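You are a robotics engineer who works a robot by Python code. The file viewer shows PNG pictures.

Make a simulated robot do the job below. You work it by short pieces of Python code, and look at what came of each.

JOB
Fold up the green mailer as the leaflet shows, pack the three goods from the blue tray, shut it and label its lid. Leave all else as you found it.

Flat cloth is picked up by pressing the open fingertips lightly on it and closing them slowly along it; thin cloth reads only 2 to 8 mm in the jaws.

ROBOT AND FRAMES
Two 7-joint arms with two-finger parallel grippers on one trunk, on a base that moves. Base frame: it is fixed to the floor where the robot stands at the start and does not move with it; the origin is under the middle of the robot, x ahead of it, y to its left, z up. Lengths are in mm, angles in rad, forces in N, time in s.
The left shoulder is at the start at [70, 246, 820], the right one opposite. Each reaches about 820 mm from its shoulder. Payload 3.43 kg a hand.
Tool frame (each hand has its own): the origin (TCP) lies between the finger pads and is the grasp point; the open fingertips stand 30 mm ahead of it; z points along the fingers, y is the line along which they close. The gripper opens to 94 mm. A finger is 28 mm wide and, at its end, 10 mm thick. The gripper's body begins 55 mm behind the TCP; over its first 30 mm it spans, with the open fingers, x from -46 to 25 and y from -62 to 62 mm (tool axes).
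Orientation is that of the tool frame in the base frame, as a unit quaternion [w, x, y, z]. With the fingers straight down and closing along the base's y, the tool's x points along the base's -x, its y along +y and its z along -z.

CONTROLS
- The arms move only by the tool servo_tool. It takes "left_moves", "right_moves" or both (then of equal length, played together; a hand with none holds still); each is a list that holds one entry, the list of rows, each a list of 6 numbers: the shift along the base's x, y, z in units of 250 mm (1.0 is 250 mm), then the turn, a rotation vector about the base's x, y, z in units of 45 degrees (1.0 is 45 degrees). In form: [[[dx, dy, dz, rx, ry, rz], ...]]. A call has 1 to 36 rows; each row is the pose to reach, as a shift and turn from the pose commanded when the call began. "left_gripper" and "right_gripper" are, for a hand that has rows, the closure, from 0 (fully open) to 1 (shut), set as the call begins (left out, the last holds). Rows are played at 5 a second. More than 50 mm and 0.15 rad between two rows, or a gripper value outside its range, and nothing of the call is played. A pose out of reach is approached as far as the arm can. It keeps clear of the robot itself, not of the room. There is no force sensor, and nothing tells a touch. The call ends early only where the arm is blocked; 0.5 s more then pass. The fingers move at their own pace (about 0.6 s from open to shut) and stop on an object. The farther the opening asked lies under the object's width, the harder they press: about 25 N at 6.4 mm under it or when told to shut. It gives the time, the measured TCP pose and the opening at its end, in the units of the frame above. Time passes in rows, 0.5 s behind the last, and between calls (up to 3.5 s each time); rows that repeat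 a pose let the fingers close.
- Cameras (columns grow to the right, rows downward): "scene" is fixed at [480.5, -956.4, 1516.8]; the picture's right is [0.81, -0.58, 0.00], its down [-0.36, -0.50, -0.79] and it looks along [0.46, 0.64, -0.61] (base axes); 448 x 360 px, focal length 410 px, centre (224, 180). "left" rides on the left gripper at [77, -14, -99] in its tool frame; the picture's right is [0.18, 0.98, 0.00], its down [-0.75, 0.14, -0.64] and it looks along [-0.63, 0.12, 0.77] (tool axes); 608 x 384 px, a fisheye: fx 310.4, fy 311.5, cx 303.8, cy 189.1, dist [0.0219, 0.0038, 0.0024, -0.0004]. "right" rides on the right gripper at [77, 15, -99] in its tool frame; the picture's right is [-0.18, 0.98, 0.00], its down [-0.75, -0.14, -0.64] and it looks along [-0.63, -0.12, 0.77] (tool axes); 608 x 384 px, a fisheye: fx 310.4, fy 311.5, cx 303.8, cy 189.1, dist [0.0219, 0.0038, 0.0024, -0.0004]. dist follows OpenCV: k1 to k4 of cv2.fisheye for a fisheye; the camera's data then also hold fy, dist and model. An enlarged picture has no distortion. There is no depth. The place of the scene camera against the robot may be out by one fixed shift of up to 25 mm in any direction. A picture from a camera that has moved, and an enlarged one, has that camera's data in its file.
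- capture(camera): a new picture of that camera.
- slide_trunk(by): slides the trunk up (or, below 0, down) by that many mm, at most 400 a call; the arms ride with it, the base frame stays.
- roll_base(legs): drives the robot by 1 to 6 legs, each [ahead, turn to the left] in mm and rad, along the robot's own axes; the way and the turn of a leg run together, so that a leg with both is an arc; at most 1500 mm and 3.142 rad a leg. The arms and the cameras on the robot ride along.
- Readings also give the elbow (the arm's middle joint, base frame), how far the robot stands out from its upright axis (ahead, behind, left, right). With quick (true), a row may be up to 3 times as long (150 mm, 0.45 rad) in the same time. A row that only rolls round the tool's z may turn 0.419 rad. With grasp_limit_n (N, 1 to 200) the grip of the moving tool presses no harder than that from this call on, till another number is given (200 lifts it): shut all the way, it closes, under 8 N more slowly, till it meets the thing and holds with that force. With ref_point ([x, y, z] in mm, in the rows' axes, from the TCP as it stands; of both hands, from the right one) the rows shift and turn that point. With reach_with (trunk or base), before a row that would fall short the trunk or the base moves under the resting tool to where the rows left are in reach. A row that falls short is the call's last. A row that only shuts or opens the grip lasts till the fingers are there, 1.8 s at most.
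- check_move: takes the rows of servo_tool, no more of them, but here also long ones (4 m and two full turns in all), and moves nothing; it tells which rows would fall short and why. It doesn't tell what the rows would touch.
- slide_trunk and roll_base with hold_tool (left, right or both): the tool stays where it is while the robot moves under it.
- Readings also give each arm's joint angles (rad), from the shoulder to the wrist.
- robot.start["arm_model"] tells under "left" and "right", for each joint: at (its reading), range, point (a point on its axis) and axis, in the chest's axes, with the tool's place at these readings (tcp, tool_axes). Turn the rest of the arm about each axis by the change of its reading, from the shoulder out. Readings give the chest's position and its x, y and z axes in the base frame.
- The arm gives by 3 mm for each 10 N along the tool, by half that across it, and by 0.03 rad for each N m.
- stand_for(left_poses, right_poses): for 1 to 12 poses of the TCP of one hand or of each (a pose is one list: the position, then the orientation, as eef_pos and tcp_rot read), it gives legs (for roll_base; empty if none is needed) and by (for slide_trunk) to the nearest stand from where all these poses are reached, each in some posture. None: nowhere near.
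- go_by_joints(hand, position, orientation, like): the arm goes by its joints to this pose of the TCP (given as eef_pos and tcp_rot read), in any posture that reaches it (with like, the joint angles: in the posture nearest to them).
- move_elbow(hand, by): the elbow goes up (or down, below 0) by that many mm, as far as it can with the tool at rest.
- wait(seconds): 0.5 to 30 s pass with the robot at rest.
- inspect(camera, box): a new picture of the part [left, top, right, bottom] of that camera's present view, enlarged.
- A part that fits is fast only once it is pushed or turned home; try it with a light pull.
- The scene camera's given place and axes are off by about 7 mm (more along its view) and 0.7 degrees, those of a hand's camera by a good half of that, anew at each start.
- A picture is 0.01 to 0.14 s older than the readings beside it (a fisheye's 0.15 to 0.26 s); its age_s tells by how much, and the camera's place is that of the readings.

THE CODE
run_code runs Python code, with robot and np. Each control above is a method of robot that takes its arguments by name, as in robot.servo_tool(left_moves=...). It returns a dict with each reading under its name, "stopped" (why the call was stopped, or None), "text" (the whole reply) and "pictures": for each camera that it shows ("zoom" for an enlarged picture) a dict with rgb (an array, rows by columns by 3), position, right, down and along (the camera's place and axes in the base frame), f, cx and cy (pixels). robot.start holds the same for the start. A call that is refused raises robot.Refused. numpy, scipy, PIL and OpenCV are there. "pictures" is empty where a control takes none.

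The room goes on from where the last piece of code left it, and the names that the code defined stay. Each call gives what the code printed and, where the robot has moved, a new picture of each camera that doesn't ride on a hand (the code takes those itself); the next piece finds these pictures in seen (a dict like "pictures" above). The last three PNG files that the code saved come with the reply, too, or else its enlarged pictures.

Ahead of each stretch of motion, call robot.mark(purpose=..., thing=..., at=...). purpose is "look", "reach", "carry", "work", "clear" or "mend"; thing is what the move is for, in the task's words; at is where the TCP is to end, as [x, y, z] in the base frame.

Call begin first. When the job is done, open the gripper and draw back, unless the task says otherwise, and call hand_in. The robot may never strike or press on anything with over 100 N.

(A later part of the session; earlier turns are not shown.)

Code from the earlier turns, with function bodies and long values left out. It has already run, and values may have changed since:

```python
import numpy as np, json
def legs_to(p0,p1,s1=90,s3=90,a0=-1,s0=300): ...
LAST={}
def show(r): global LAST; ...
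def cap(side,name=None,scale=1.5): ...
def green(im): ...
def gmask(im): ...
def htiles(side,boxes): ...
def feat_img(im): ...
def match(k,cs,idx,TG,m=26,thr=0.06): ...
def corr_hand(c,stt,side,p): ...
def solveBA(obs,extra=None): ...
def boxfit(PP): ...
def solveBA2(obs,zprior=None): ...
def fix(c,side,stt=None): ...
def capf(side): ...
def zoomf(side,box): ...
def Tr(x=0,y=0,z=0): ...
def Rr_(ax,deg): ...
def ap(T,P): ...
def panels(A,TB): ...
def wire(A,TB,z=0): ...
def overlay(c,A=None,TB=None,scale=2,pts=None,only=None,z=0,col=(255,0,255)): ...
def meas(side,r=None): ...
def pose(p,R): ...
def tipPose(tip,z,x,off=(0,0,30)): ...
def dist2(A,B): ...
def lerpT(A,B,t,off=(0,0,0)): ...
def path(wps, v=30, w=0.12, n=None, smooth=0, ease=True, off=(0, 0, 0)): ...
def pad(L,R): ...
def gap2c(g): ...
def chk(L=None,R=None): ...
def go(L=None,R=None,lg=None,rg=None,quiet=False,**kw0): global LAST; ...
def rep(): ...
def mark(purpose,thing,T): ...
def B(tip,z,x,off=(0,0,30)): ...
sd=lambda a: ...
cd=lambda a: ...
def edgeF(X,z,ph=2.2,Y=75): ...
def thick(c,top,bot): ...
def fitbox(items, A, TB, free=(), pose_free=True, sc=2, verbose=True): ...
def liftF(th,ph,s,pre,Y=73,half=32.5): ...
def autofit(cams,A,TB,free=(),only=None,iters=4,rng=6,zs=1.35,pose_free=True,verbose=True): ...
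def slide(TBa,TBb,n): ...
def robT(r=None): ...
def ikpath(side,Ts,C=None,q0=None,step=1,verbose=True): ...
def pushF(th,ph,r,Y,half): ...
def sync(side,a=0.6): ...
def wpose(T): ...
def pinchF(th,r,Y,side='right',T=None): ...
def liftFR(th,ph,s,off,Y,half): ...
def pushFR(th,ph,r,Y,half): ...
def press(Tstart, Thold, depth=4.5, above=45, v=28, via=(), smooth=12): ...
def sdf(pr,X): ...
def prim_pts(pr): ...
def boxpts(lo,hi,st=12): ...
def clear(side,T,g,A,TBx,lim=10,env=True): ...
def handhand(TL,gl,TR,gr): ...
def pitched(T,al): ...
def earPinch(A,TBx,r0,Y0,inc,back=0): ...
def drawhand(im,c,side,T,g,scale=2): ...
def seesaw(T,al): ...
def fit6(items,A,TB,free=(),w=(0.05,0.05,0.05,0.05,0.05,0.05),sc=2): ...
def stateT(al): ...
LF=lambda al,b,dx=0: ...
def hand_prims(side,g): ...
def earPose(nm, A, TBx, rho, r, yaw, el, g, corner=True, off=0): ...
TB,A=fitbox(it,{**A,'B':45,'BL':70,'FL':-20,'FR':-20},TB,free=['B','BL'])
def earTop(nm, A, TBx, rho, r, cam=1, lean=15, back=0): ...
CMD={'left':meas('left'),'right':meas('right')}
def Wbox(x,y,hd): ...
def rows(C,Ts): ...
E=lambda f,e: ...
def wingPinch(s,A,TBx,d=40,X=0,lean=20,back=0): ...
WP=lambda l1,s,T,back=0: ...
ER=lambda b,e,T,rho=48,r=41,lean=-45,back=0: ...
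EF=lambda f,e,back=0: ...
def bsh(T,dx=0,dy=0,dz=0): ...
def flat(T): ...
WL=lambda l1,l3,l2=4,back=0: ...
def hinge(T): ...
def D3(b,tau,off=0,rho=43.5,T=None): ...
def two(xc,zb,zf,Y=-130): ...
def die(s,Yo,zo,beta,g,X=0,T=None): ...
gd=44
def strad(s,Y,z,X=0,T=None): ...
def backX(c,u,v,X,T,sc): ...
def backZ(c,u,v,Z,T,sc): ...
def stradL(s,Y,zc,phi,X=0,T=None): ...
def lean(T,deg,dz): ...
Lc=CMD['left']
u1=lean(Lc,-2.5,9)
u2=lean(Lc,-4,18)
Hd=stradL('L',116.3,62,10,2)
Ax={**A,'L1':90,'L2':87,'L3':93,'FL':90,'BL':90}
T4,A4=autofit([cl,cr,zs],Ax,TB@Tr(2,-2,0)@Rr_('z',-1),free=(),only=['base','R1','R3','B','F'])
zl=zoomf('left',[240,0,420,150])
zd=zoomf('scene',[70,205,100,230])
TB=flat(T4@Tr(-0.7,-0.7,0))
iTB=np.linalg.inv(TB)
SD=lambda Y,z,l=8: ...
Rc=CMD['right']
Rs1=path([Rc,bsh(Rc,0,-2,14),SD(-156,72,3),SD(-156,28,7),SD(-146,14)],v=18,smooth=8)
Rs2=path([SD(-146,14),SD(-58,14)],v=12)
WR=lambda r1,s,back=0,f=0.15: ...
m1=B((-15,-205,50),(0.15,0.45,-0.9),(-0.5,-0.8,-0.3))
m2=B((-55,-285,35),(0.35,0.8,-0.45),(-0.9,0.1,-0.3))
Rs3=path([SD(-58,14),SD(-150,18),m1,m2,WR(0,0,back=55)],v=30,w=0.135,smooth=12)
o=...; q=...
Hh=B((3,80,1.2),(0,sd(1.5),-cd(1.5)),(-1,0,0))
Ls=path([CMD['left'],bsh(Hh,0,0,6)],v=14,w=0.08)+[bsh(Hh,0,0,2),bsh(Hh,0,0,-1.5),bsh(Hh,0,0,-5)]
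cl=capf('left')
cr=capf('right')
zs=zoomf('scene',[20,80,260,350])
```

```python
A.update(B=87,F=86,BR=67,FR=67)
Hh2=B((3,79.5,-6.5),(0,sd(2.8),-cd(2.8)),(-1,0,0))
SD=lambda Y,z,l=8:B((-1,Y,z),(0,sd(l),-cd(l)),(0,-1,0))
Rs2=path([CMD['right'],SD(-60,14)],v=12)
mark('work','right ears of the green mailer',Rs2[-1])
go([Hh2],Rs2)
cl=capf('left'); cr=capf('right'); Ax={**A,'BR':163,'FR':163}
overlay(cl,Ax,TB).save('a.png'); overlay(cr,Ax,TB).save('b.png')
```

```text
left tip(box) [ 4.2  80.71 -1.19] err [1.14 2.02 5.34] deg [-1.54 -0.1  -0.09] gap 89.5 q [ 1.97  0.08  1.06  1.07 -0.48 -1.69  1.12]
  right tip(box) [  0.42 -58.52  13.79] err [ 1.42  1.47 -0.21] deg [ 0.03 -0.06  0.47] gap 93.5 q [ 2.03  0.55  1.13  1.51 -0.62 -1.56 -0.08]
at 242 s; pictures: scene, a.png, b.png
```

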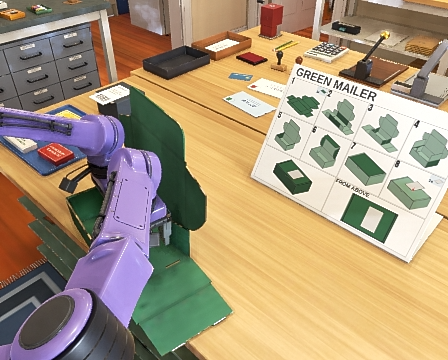

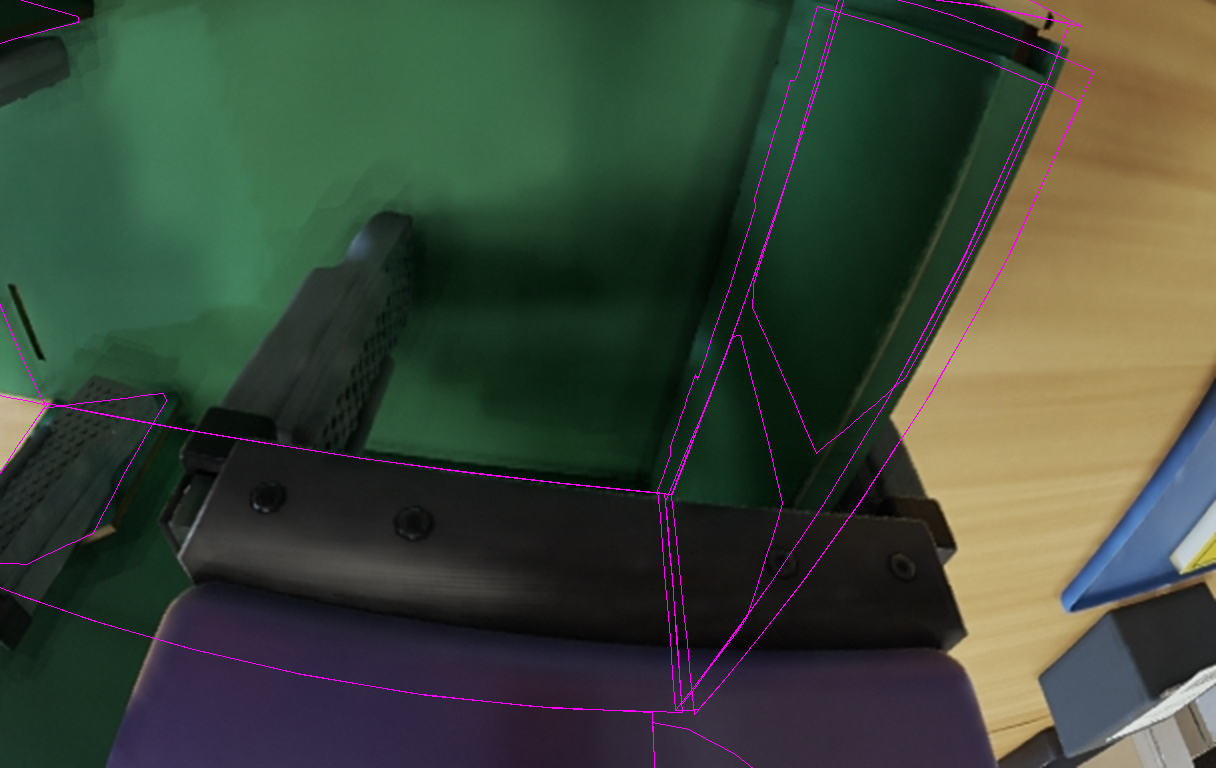

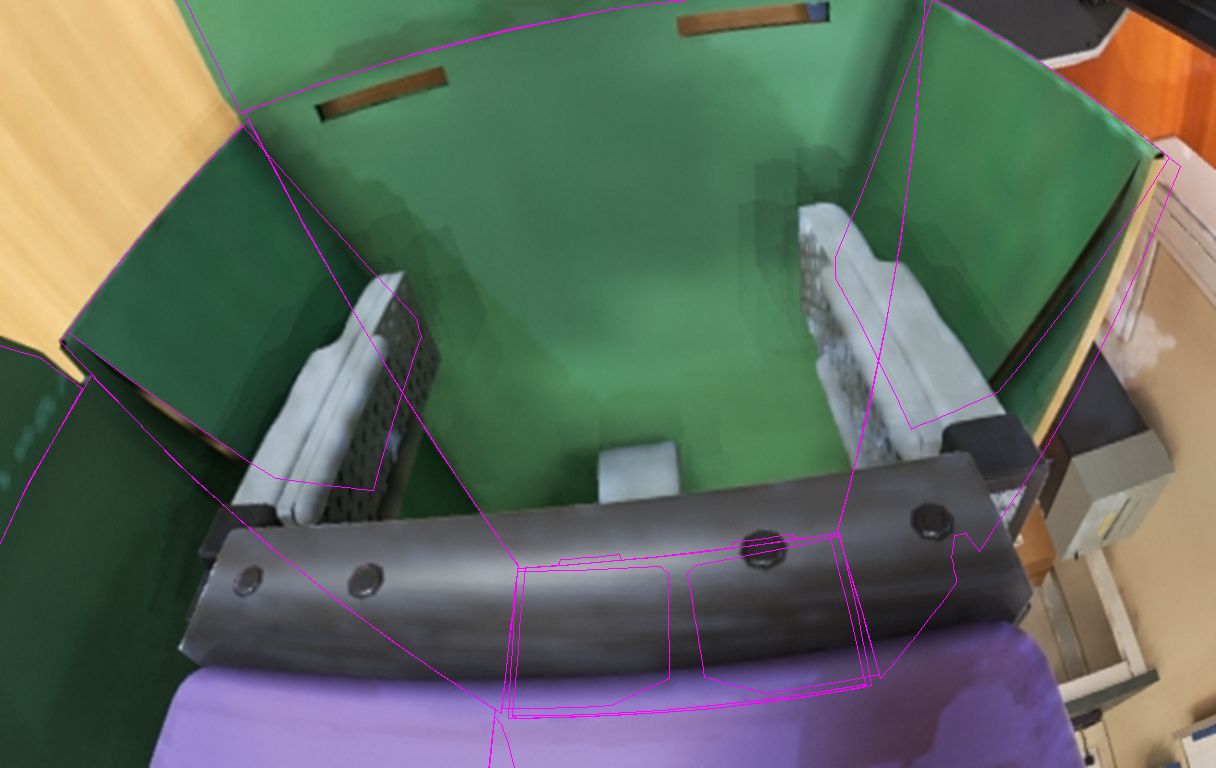

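```python
A.update(BR=84,FR=84,F=87)
WR=lambda r1,s,back=0,f=0.15:wingPinch('R',{'R1':r1,'R2':s*f,'R3':s*(1-f)},TB,d=43,X=-48,lean=22,back=back)
Rs3=path([CMD['right'],SD(-150,16),m1,m2,WR(0,0,back=55)],v=24,w=0.135,smooth=12)
k=[i for i,T in enumerate(Rs3) if ap(iTB@T,(0,0,30))[1]<-160][0]; print(len(Rs3),k)
mark('reach','right side wing of the green mailer',Rs3[-1])
go([bsh(CMD['left'],0,1,0)],Rs3[:k+1],quiet=True)
go(None,Rs3[k+1:],rg=32)
cl=capf('left'); cr=capf('right'); zs=zoomf('scene',[60,180,260,350])
overlay(cl,A,TB).save('a.png'); overlay(cr,A,TB).save('b.png'); overlay(zs,A,TB).save('c.png')
```

```text
26 6
  left tip(box) [ 4.13 81.25 -0.39] err [1.13 1.62 6.14] deg [-1.65  0.01 -0.2 ] gap 89.5 q [ 1.97  0.08  1.06  1.07 -0.48 -1.69  1.12]
  right tip(box) [ -66.85 -295.61   -1.97] err [ 1.7   1.71 -0.55] deg [-0.33 -0.43 -0.11] gap 31.9 q [ 2.37  2.19  0.6   1.97 -0.16 -1.12  0.23]
at 249 s; pictures: scene, a.png, b.png, c.png
```

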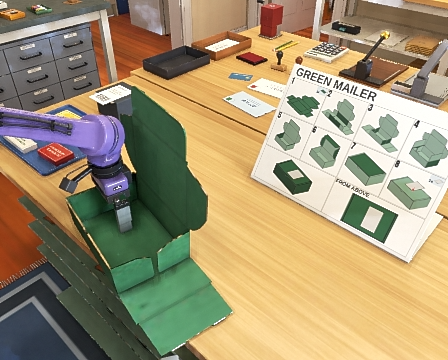

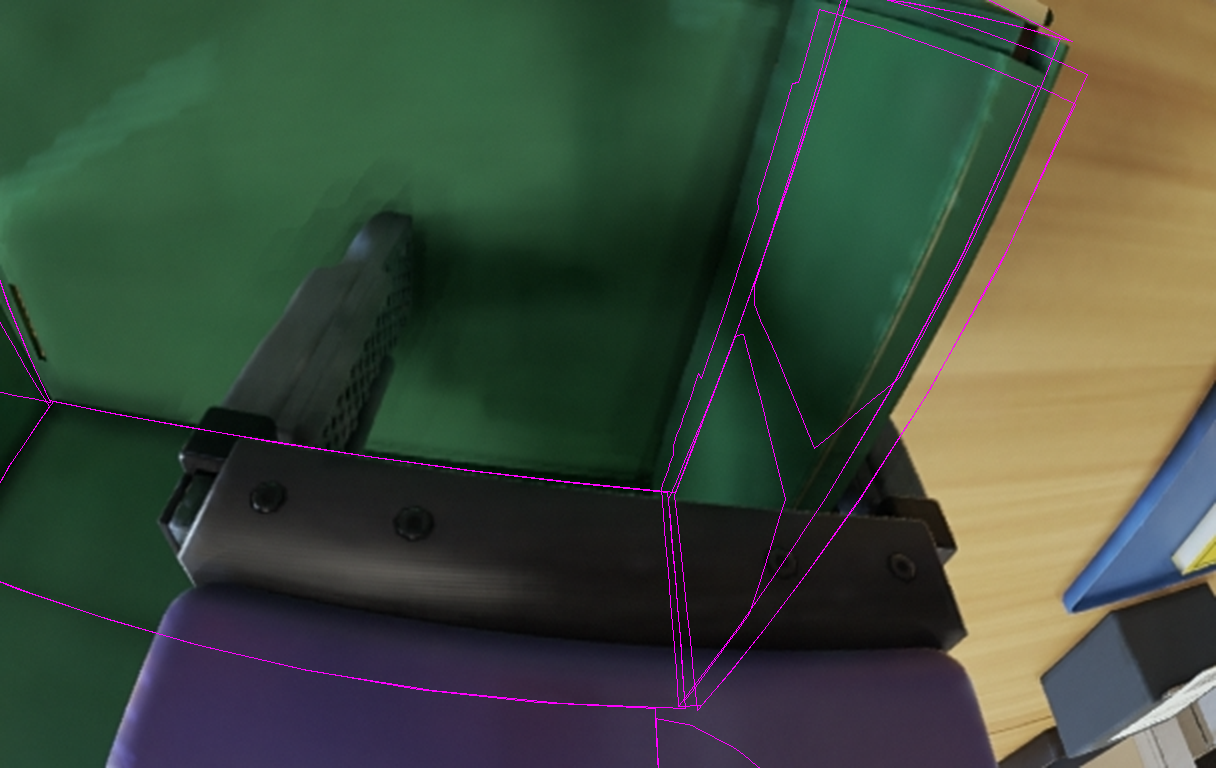

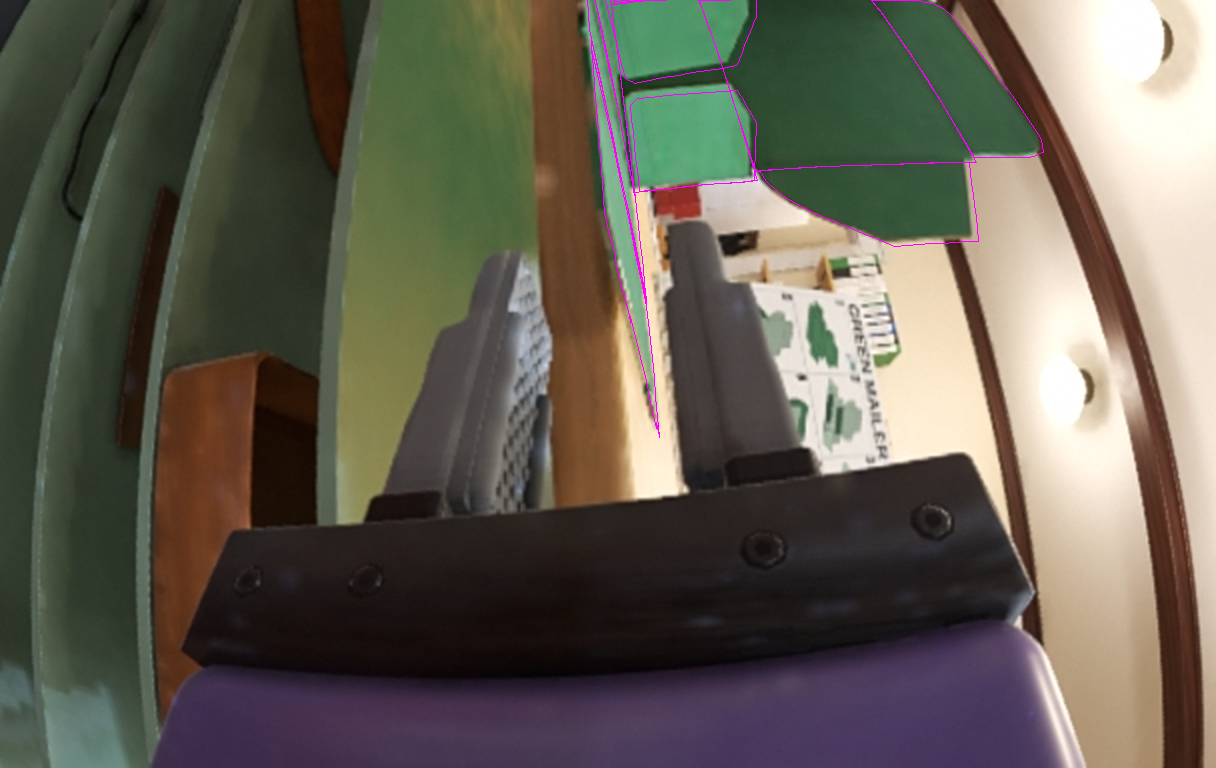

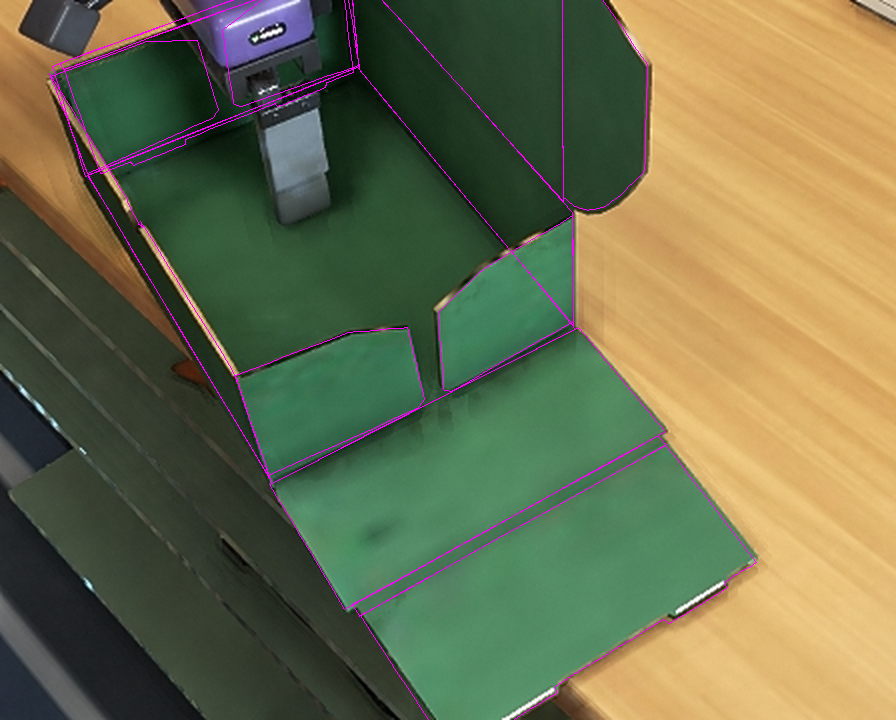

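```python
offR=TB@Tr(-2,-1,0)@iTB
WR=lambda r1,s,back=0,f=0.15:offR@wingPinch('R',{'R1':r1,'R2':s*f,'R3':s*(1-f)},TB,d=43,X=-48,lean=22,back=back)
G=WR(0,0)
mark('reach','right side wing of the green mailer',G)
go(None,path([CMD['right'],G],v=20),quiet=True)
go(None,[G],rg=0)
assert 1.5<LAST['right_finger_gap']<9
Rs=path([G]+[WR(1.0*min(1,s/40),s) for s in range(10,111,10)]+[WR(2,116)],v=22,w=0.13)
r=chk(None,Rs)
if 'every row' in r['text']:
    mark('work','right side wing of the green mailer',Rs[-1])
    go(None,Rs)
    cr=capf('right'); zs=zoomf('scene',[60,180,260,350]); Ax={**A,'R1':2,'R2':17,'R3':99}
    overlay(cr,Ax,TB).save('b.png'); overlay(zs,Ax,TB).save('c.png')
```

```text
left tip(box) [ 4.13 81.25 -0.39] err [1.13 1.62 6.14] deg [-1.65  0.01 -0.2 ] gap 89.5 q [ 1.97  0.08  1.06  1.07 -0.48 -1.69  1.12]
  right tip(box) [ -48.06 -247.11   -2.44] err [ 1.8   0.25 -1.15] deg [ 0.05 -0.17 -0.3 ] gap 6.7 q [ 2.51  2.11  0.41  2.   -0.21 -0.93  0.18]
check: every row is in reach
  left tip(box) [ 4.09 81.11 -0.29] err [1.04 1.42 6.24] deg [-1.54 -0.11  0.02] gap 89.7 q [ 1.97  0.09  1.06  1.07 -0.48 -1.69  1.12]
  right tip(box) [ -48.98 -181.87   39.33] err [ 0.98  1.77 -2.06] deg [0.04 0.02 0.21] gap 6.3 q [ 2.2   0.67  1.09  2.04 -0.88 -2.13  2.05]
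at 256 s; pictures: scene, b.png, c.png
```

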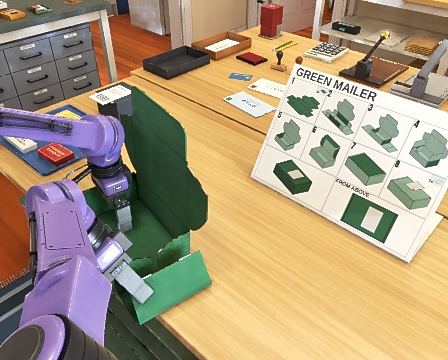

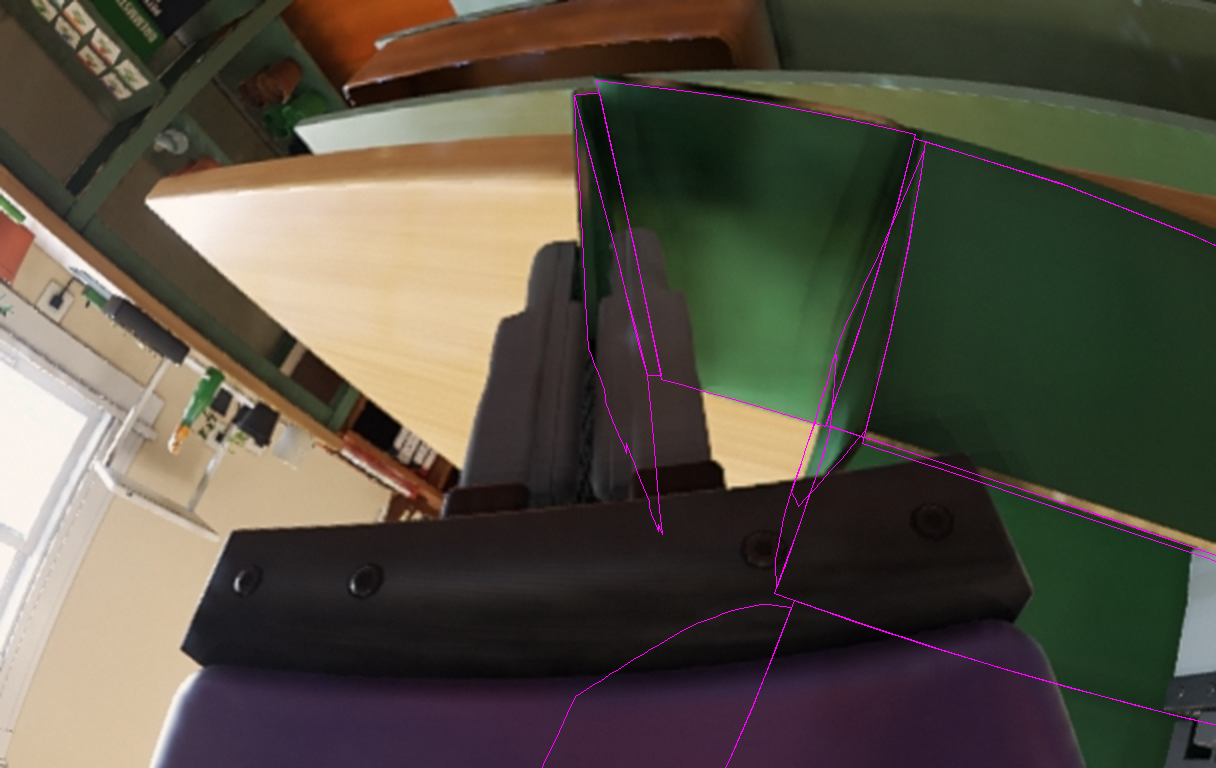

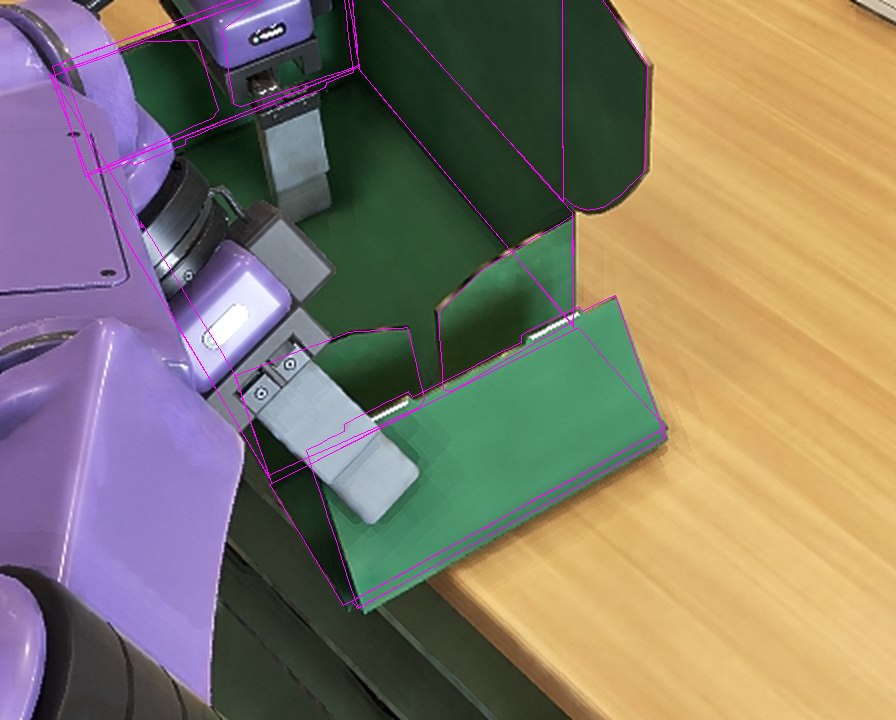

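```python
W_=[CMD['right']]+[WR(a,b) for a,b in [(10,105),(20,94),(30,84),(40,74),(50,64),(60,54),(70,44),(80,34),(89,25)]]
Rs=path(W_,v=13,w=0.1)
print(handhand(CMD['left'],90,Rs[-1],7))
r=chk(None,Rs)
if 'every row' in r['text']:
    mark('work','right side wall of the green mailer',Rs[-1])
    go(None,Rs)
    cr=capf('right'); zs=zoomf('scene',[60,180,260,350]); Ax={**A,'R1':89,'R2':4,'R3':21,'BR':90,'FR':90}
    overlay(cr,Ax,TB).save('b.png'); overlay(zs,Ax,TB).save('c.png')
```

```text
51
check: every row is in reach
  left tip(box) [ 4.19 81.01 -0.39] err [1.14 1.32 6.14] deg [-1.54 -0.11  0.14] gap 89.7 q [ 1.97  0.09  1.06  1.07 -0.48 -1.68  1.13]
  right tip(box) [ -49.77 -104.46  117.43] err [ 0.33  0.75 -3.02] deg [-0.02  0.33  0.2 ] gap 6.9 q [ 2.3   0.44  1.18  1.78 -0.63 -2.16  2.02]
at 258 s; pictures: scene, b.png, c.png
```

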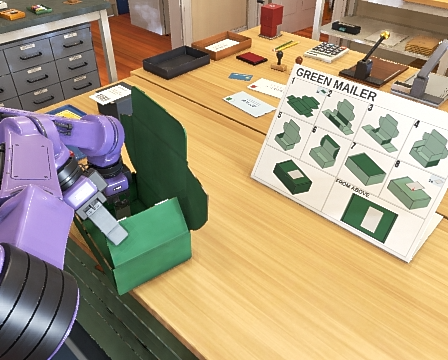

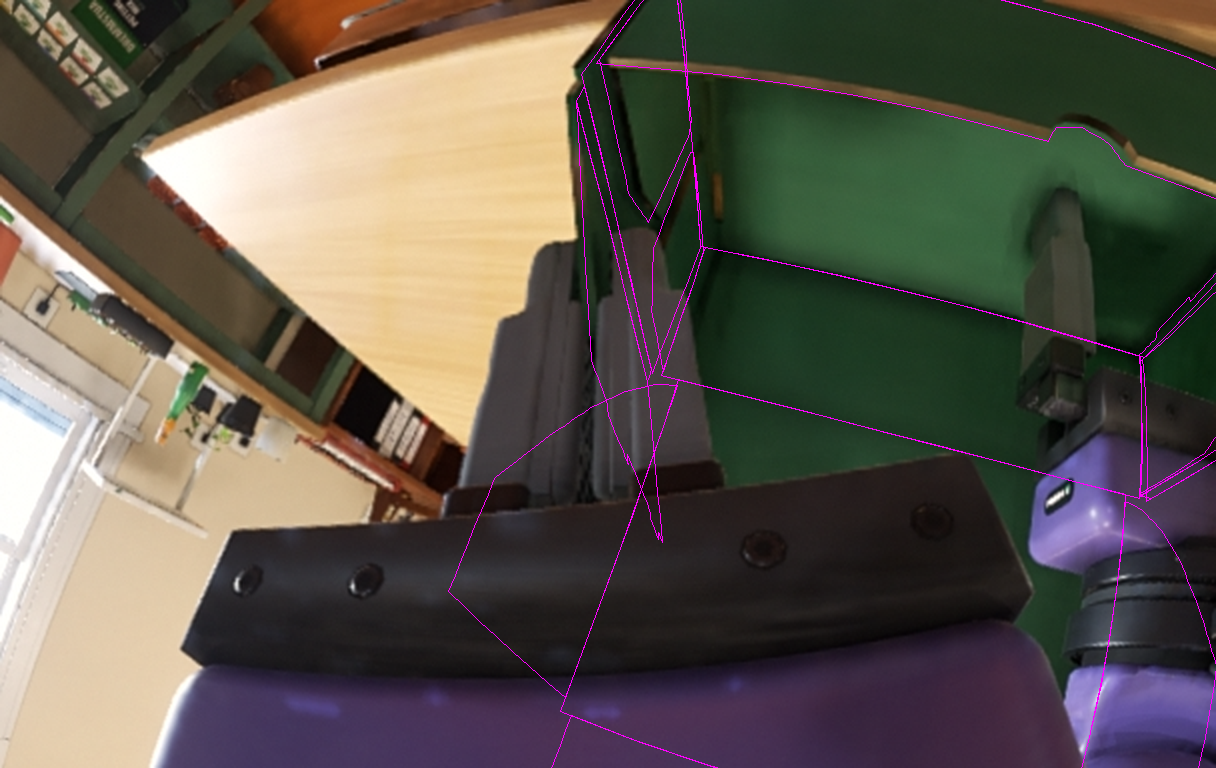

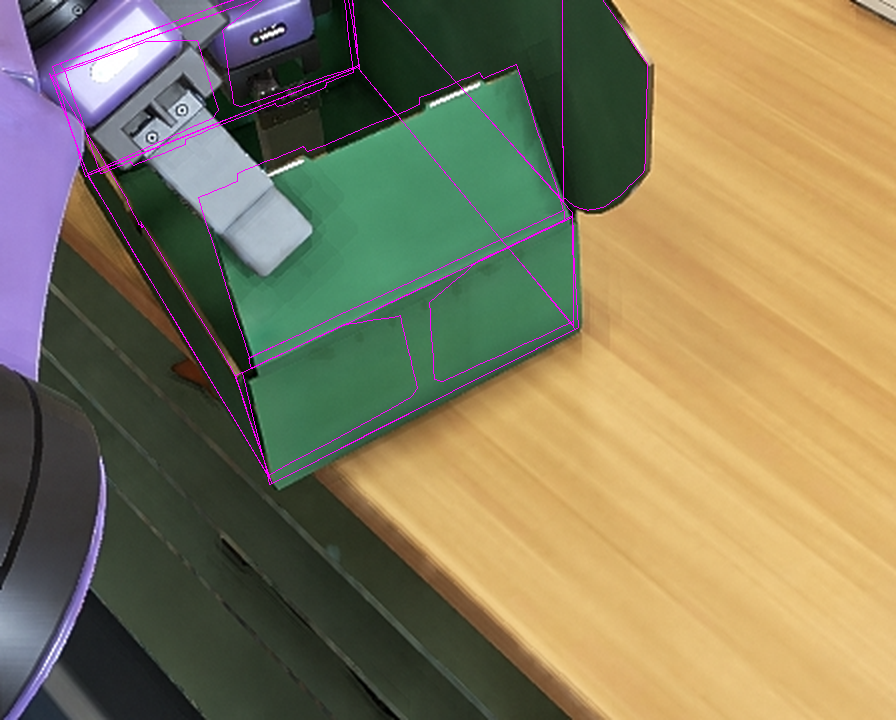

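```python
A.update(R1=35,R2=4,R3=48,BR=85,FR=85)
Xr=10
d0=die('R',247,58,42,gd,X=Xr)
go(None,path([CMD['right'],WR(76,34),WR(63,43)],v=16,w=0.1),quiet=True)
rel=[CMD['right'],WR(52,48),WR(43,51,back=14),WR(38,52,back=54)]
via=die('R',230,140,18,gd,X=-20)
Rs=path(rel+[via,die('R',256,96,34,gd,X=0),d0],v=22,w=0.12,smooth=10)
print([clear('right',T,gd,A,TB,lim=10) for T in Rs[3:]]); r=chk(None,Rs)
if 'every row' in r['text']:
    mark('reach','right inner wall of the green mailer',d0)
    go(None,Rs,rg=gd)
    cr=capf('right'); zs=zoomf('scene',[60,180,260,350])
    overlay(cr,A,TB).save('b.png'); overlay(zs,A,TB).save('c.png')
```

```text
[{}, {}, {}, {}, {}, {}, {}, {}, {}, {}, {}]
check: every row is in reach
  left tip(box) [ 4.23 80.95 -0.39] err [1.24 1.32 6.14] deg [-1.65  0.01  0.03] gap 89.6 q [ 1.97  0.09  1.06  1.07 -0.48 -1.69  1.13]
  right tip(box) [  11.43 -229.47   71.95] err [ 1.45  1.24 -0.72] deg [-0.16 -0.2   0.27] gap 43.7 q [ 1.93  1.26  1.34  1.63 -0.37 -1.55  0.96]
at 263 s; pictures: scene, b.png, c.png
```

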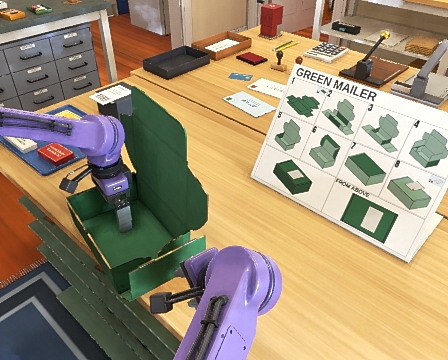

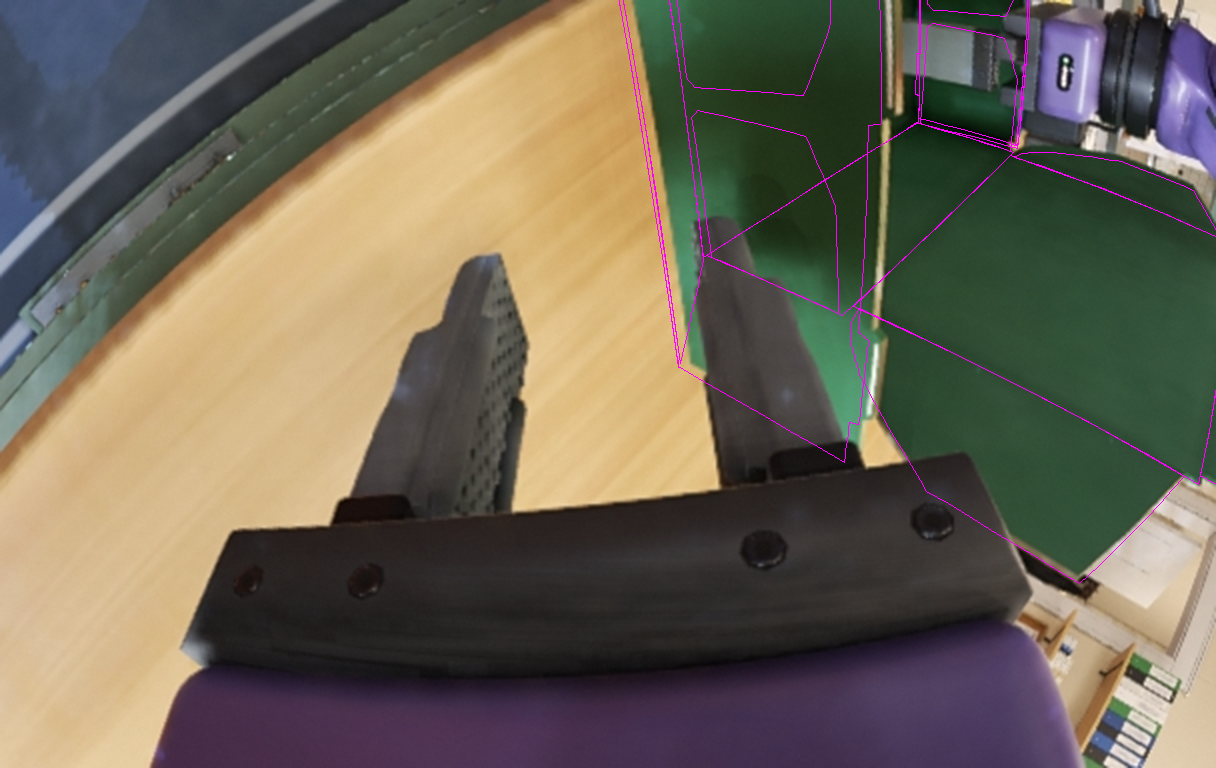

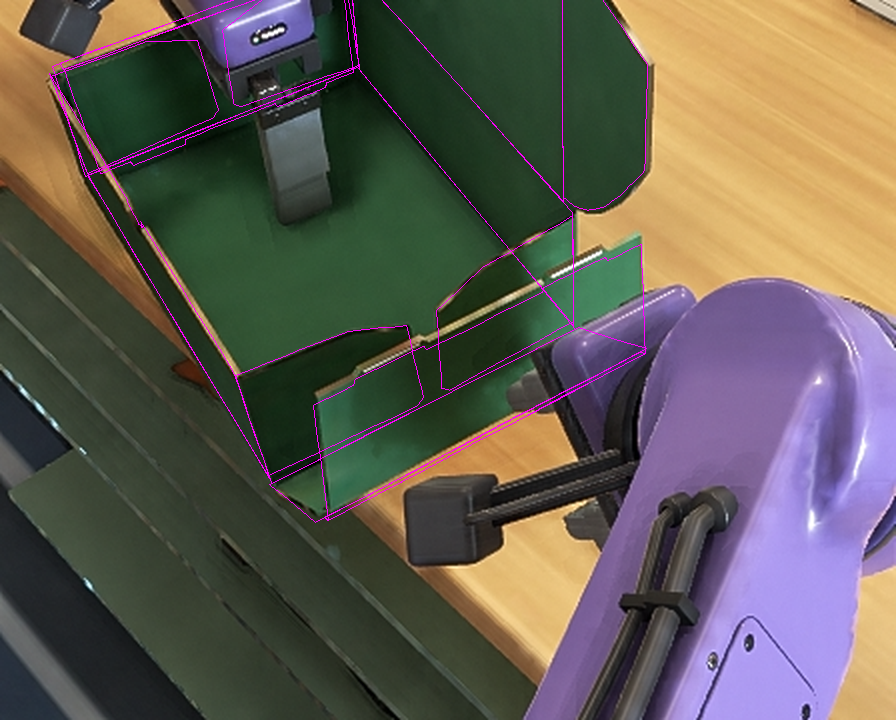

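```python
W_=[CMD['right']]+[die('R',Yo+1,zo,b,gd,X=Xr) for Yo,zo,b in [(222,56,42),(196,55,45),(174,51.5,51),(152,52,52),(137,55,48),(124.5,57,42)]]
Rs=path(W_,v=11,w=0.08,smooth=6)
mark('work','right inner wall of the green mailer',Rs[-1])
go(None,Rs)
cr=capf('right'); zs=zoomf('scene',[60,180,260,350]); Ax={**A,'R1':88,'R2':20,'R3':63,'FR':90,'BR':90}
overlay(cr,Ax,TB).save('b.png'); overlay(zs,Ax,TB).save('c.png')
```

```text
left tip(box) [ 4.24 80.85 -0.39] err [1.24 1.22 6.14] deg [-1.65  0.01  0.03] gap 89.7 q [ 1.97  0.09  1.06  1.07 -0.47 -1.69  1.13]
  right tip(box) [  11.99 -107.16   69.44] err [ 1.93  1.96 -2.32] deg [ 0.09 -0.26  0.12] gap 44.1 q [ 1.92  1.02  1.32  1.67 -0.49 -1.29  1.07]
at 266 s; pictures: scene, b.png, c.png
```

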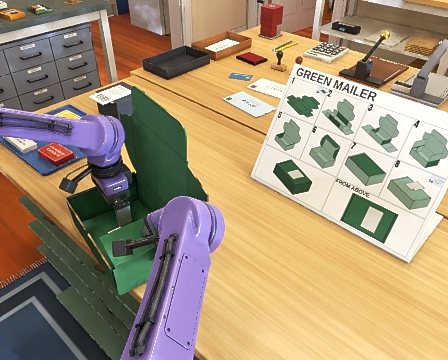

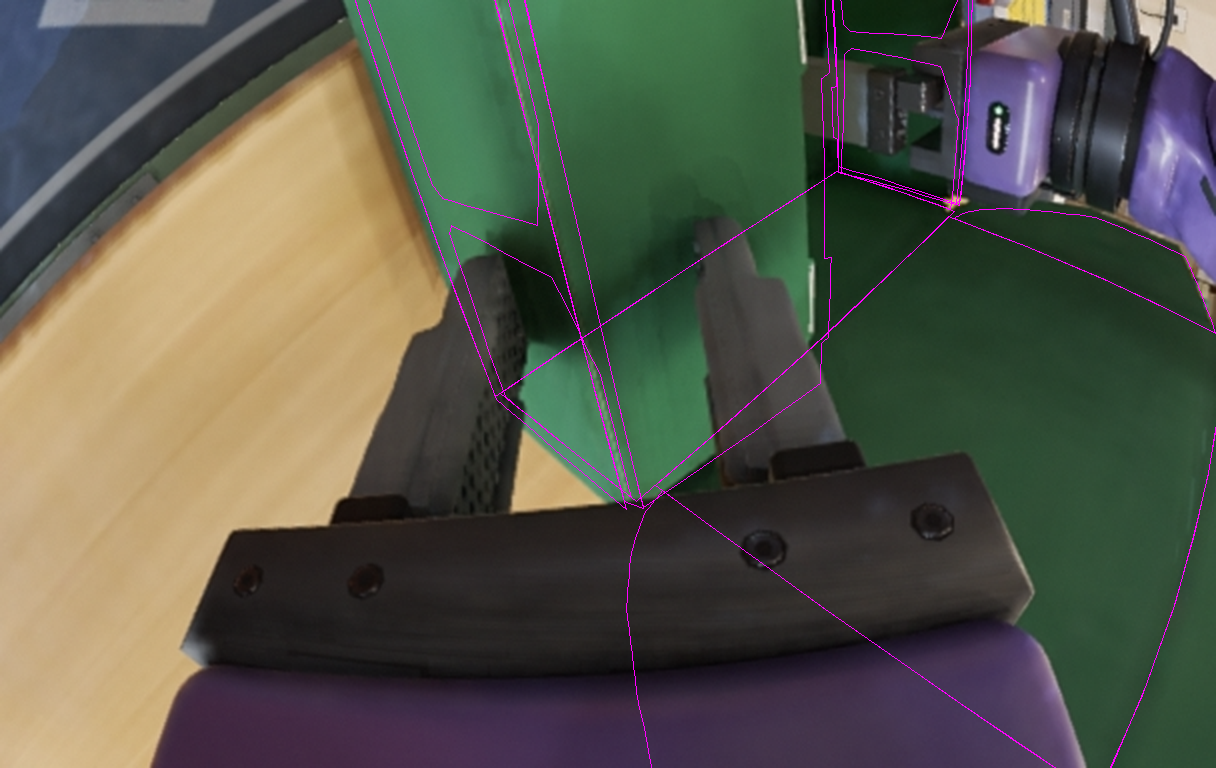

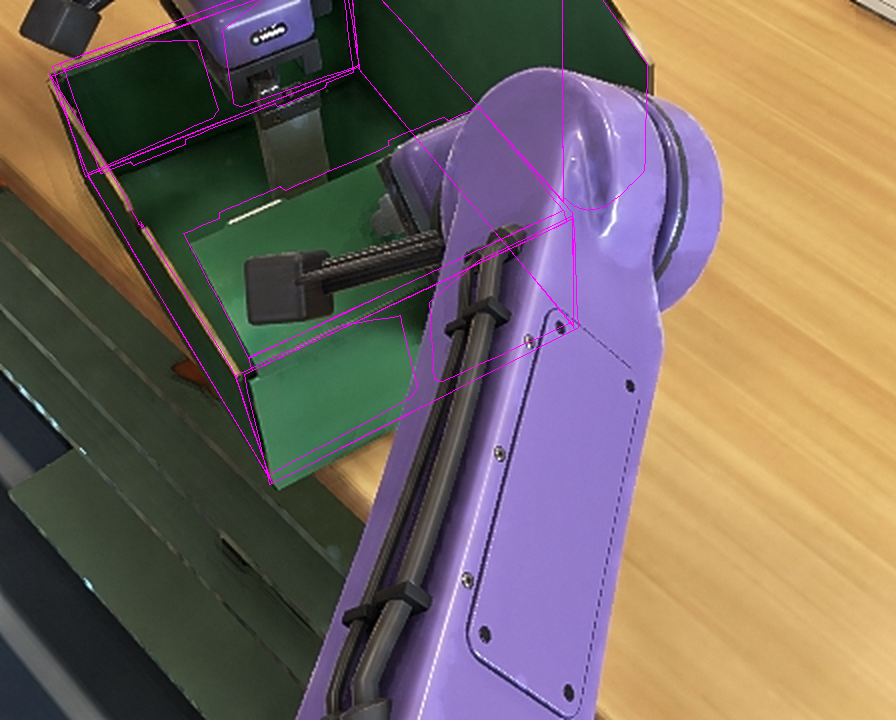

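```python
W_=[CMD['right']]+[die('R',Yo+3,zo+1.5,b,gd,X=Xr-1.5) for Yo,zo,b in [(123.5,54,28),(123.5,50,14),(124,42,2),(127,34,0),(130,28,0)]]
Rs=path(W_,v=9,w=0.09,smooth=5)
mark('work','right inner wall of the green mailer',Rs[-1])
go(None,Rs)
Xs=Xr-1.5
c1=strad('R',118.5,20,Xs)
go(None,path([CMD['right'],c1],v=6),rg=29)
cr=capf('right'); zs=zoomf('scene',[60,180,260,350]); Ax={**A,'R1':89,'R2':40,'R3':123,'FR':90,'BR':90}
overlay(cr,Ax,TB).save('b.png'); overlay(zs,Ax,TB).save('c.png')
```

```text
left tip(box) [ 4.24 80.85 -0.39] err [1.24 1.22 6.14] deg [-1.65  0.01  0.03] gap 89.7 q [ 1.97  0.09  1.06  1.07 -0.47 -1.69  1.13]
  right tip(box) [   8.98 -109.42   29.8 ] err [0.31 1.39 0.3 ] deg [ 0.35 -0.34  0.14] gap 43.7 q [ 2.07  0.59  1.12  1.5  -0.59 -1.76  1.54]
  left tip(box) [ 4.36 80.63 -0.5 ] err [1.24 1.12 6.04] deg [-1.88 -0.23  0.14] gap 89.8 q [ 1.97  0.08  1.06  1.07 -0.47 -1.69  1.13]
  right tip(box) [   9.46 -115.52   21.3 ] err [0.78 2.8  1.3 ] deg [ 0.35 -0.34  0.26] gap 29.8 q [ 2.06  0.61  1.11  1.52 -0.61 -1.74  1.53]
at 270 s; pictures: scene, b.png, c.png
```

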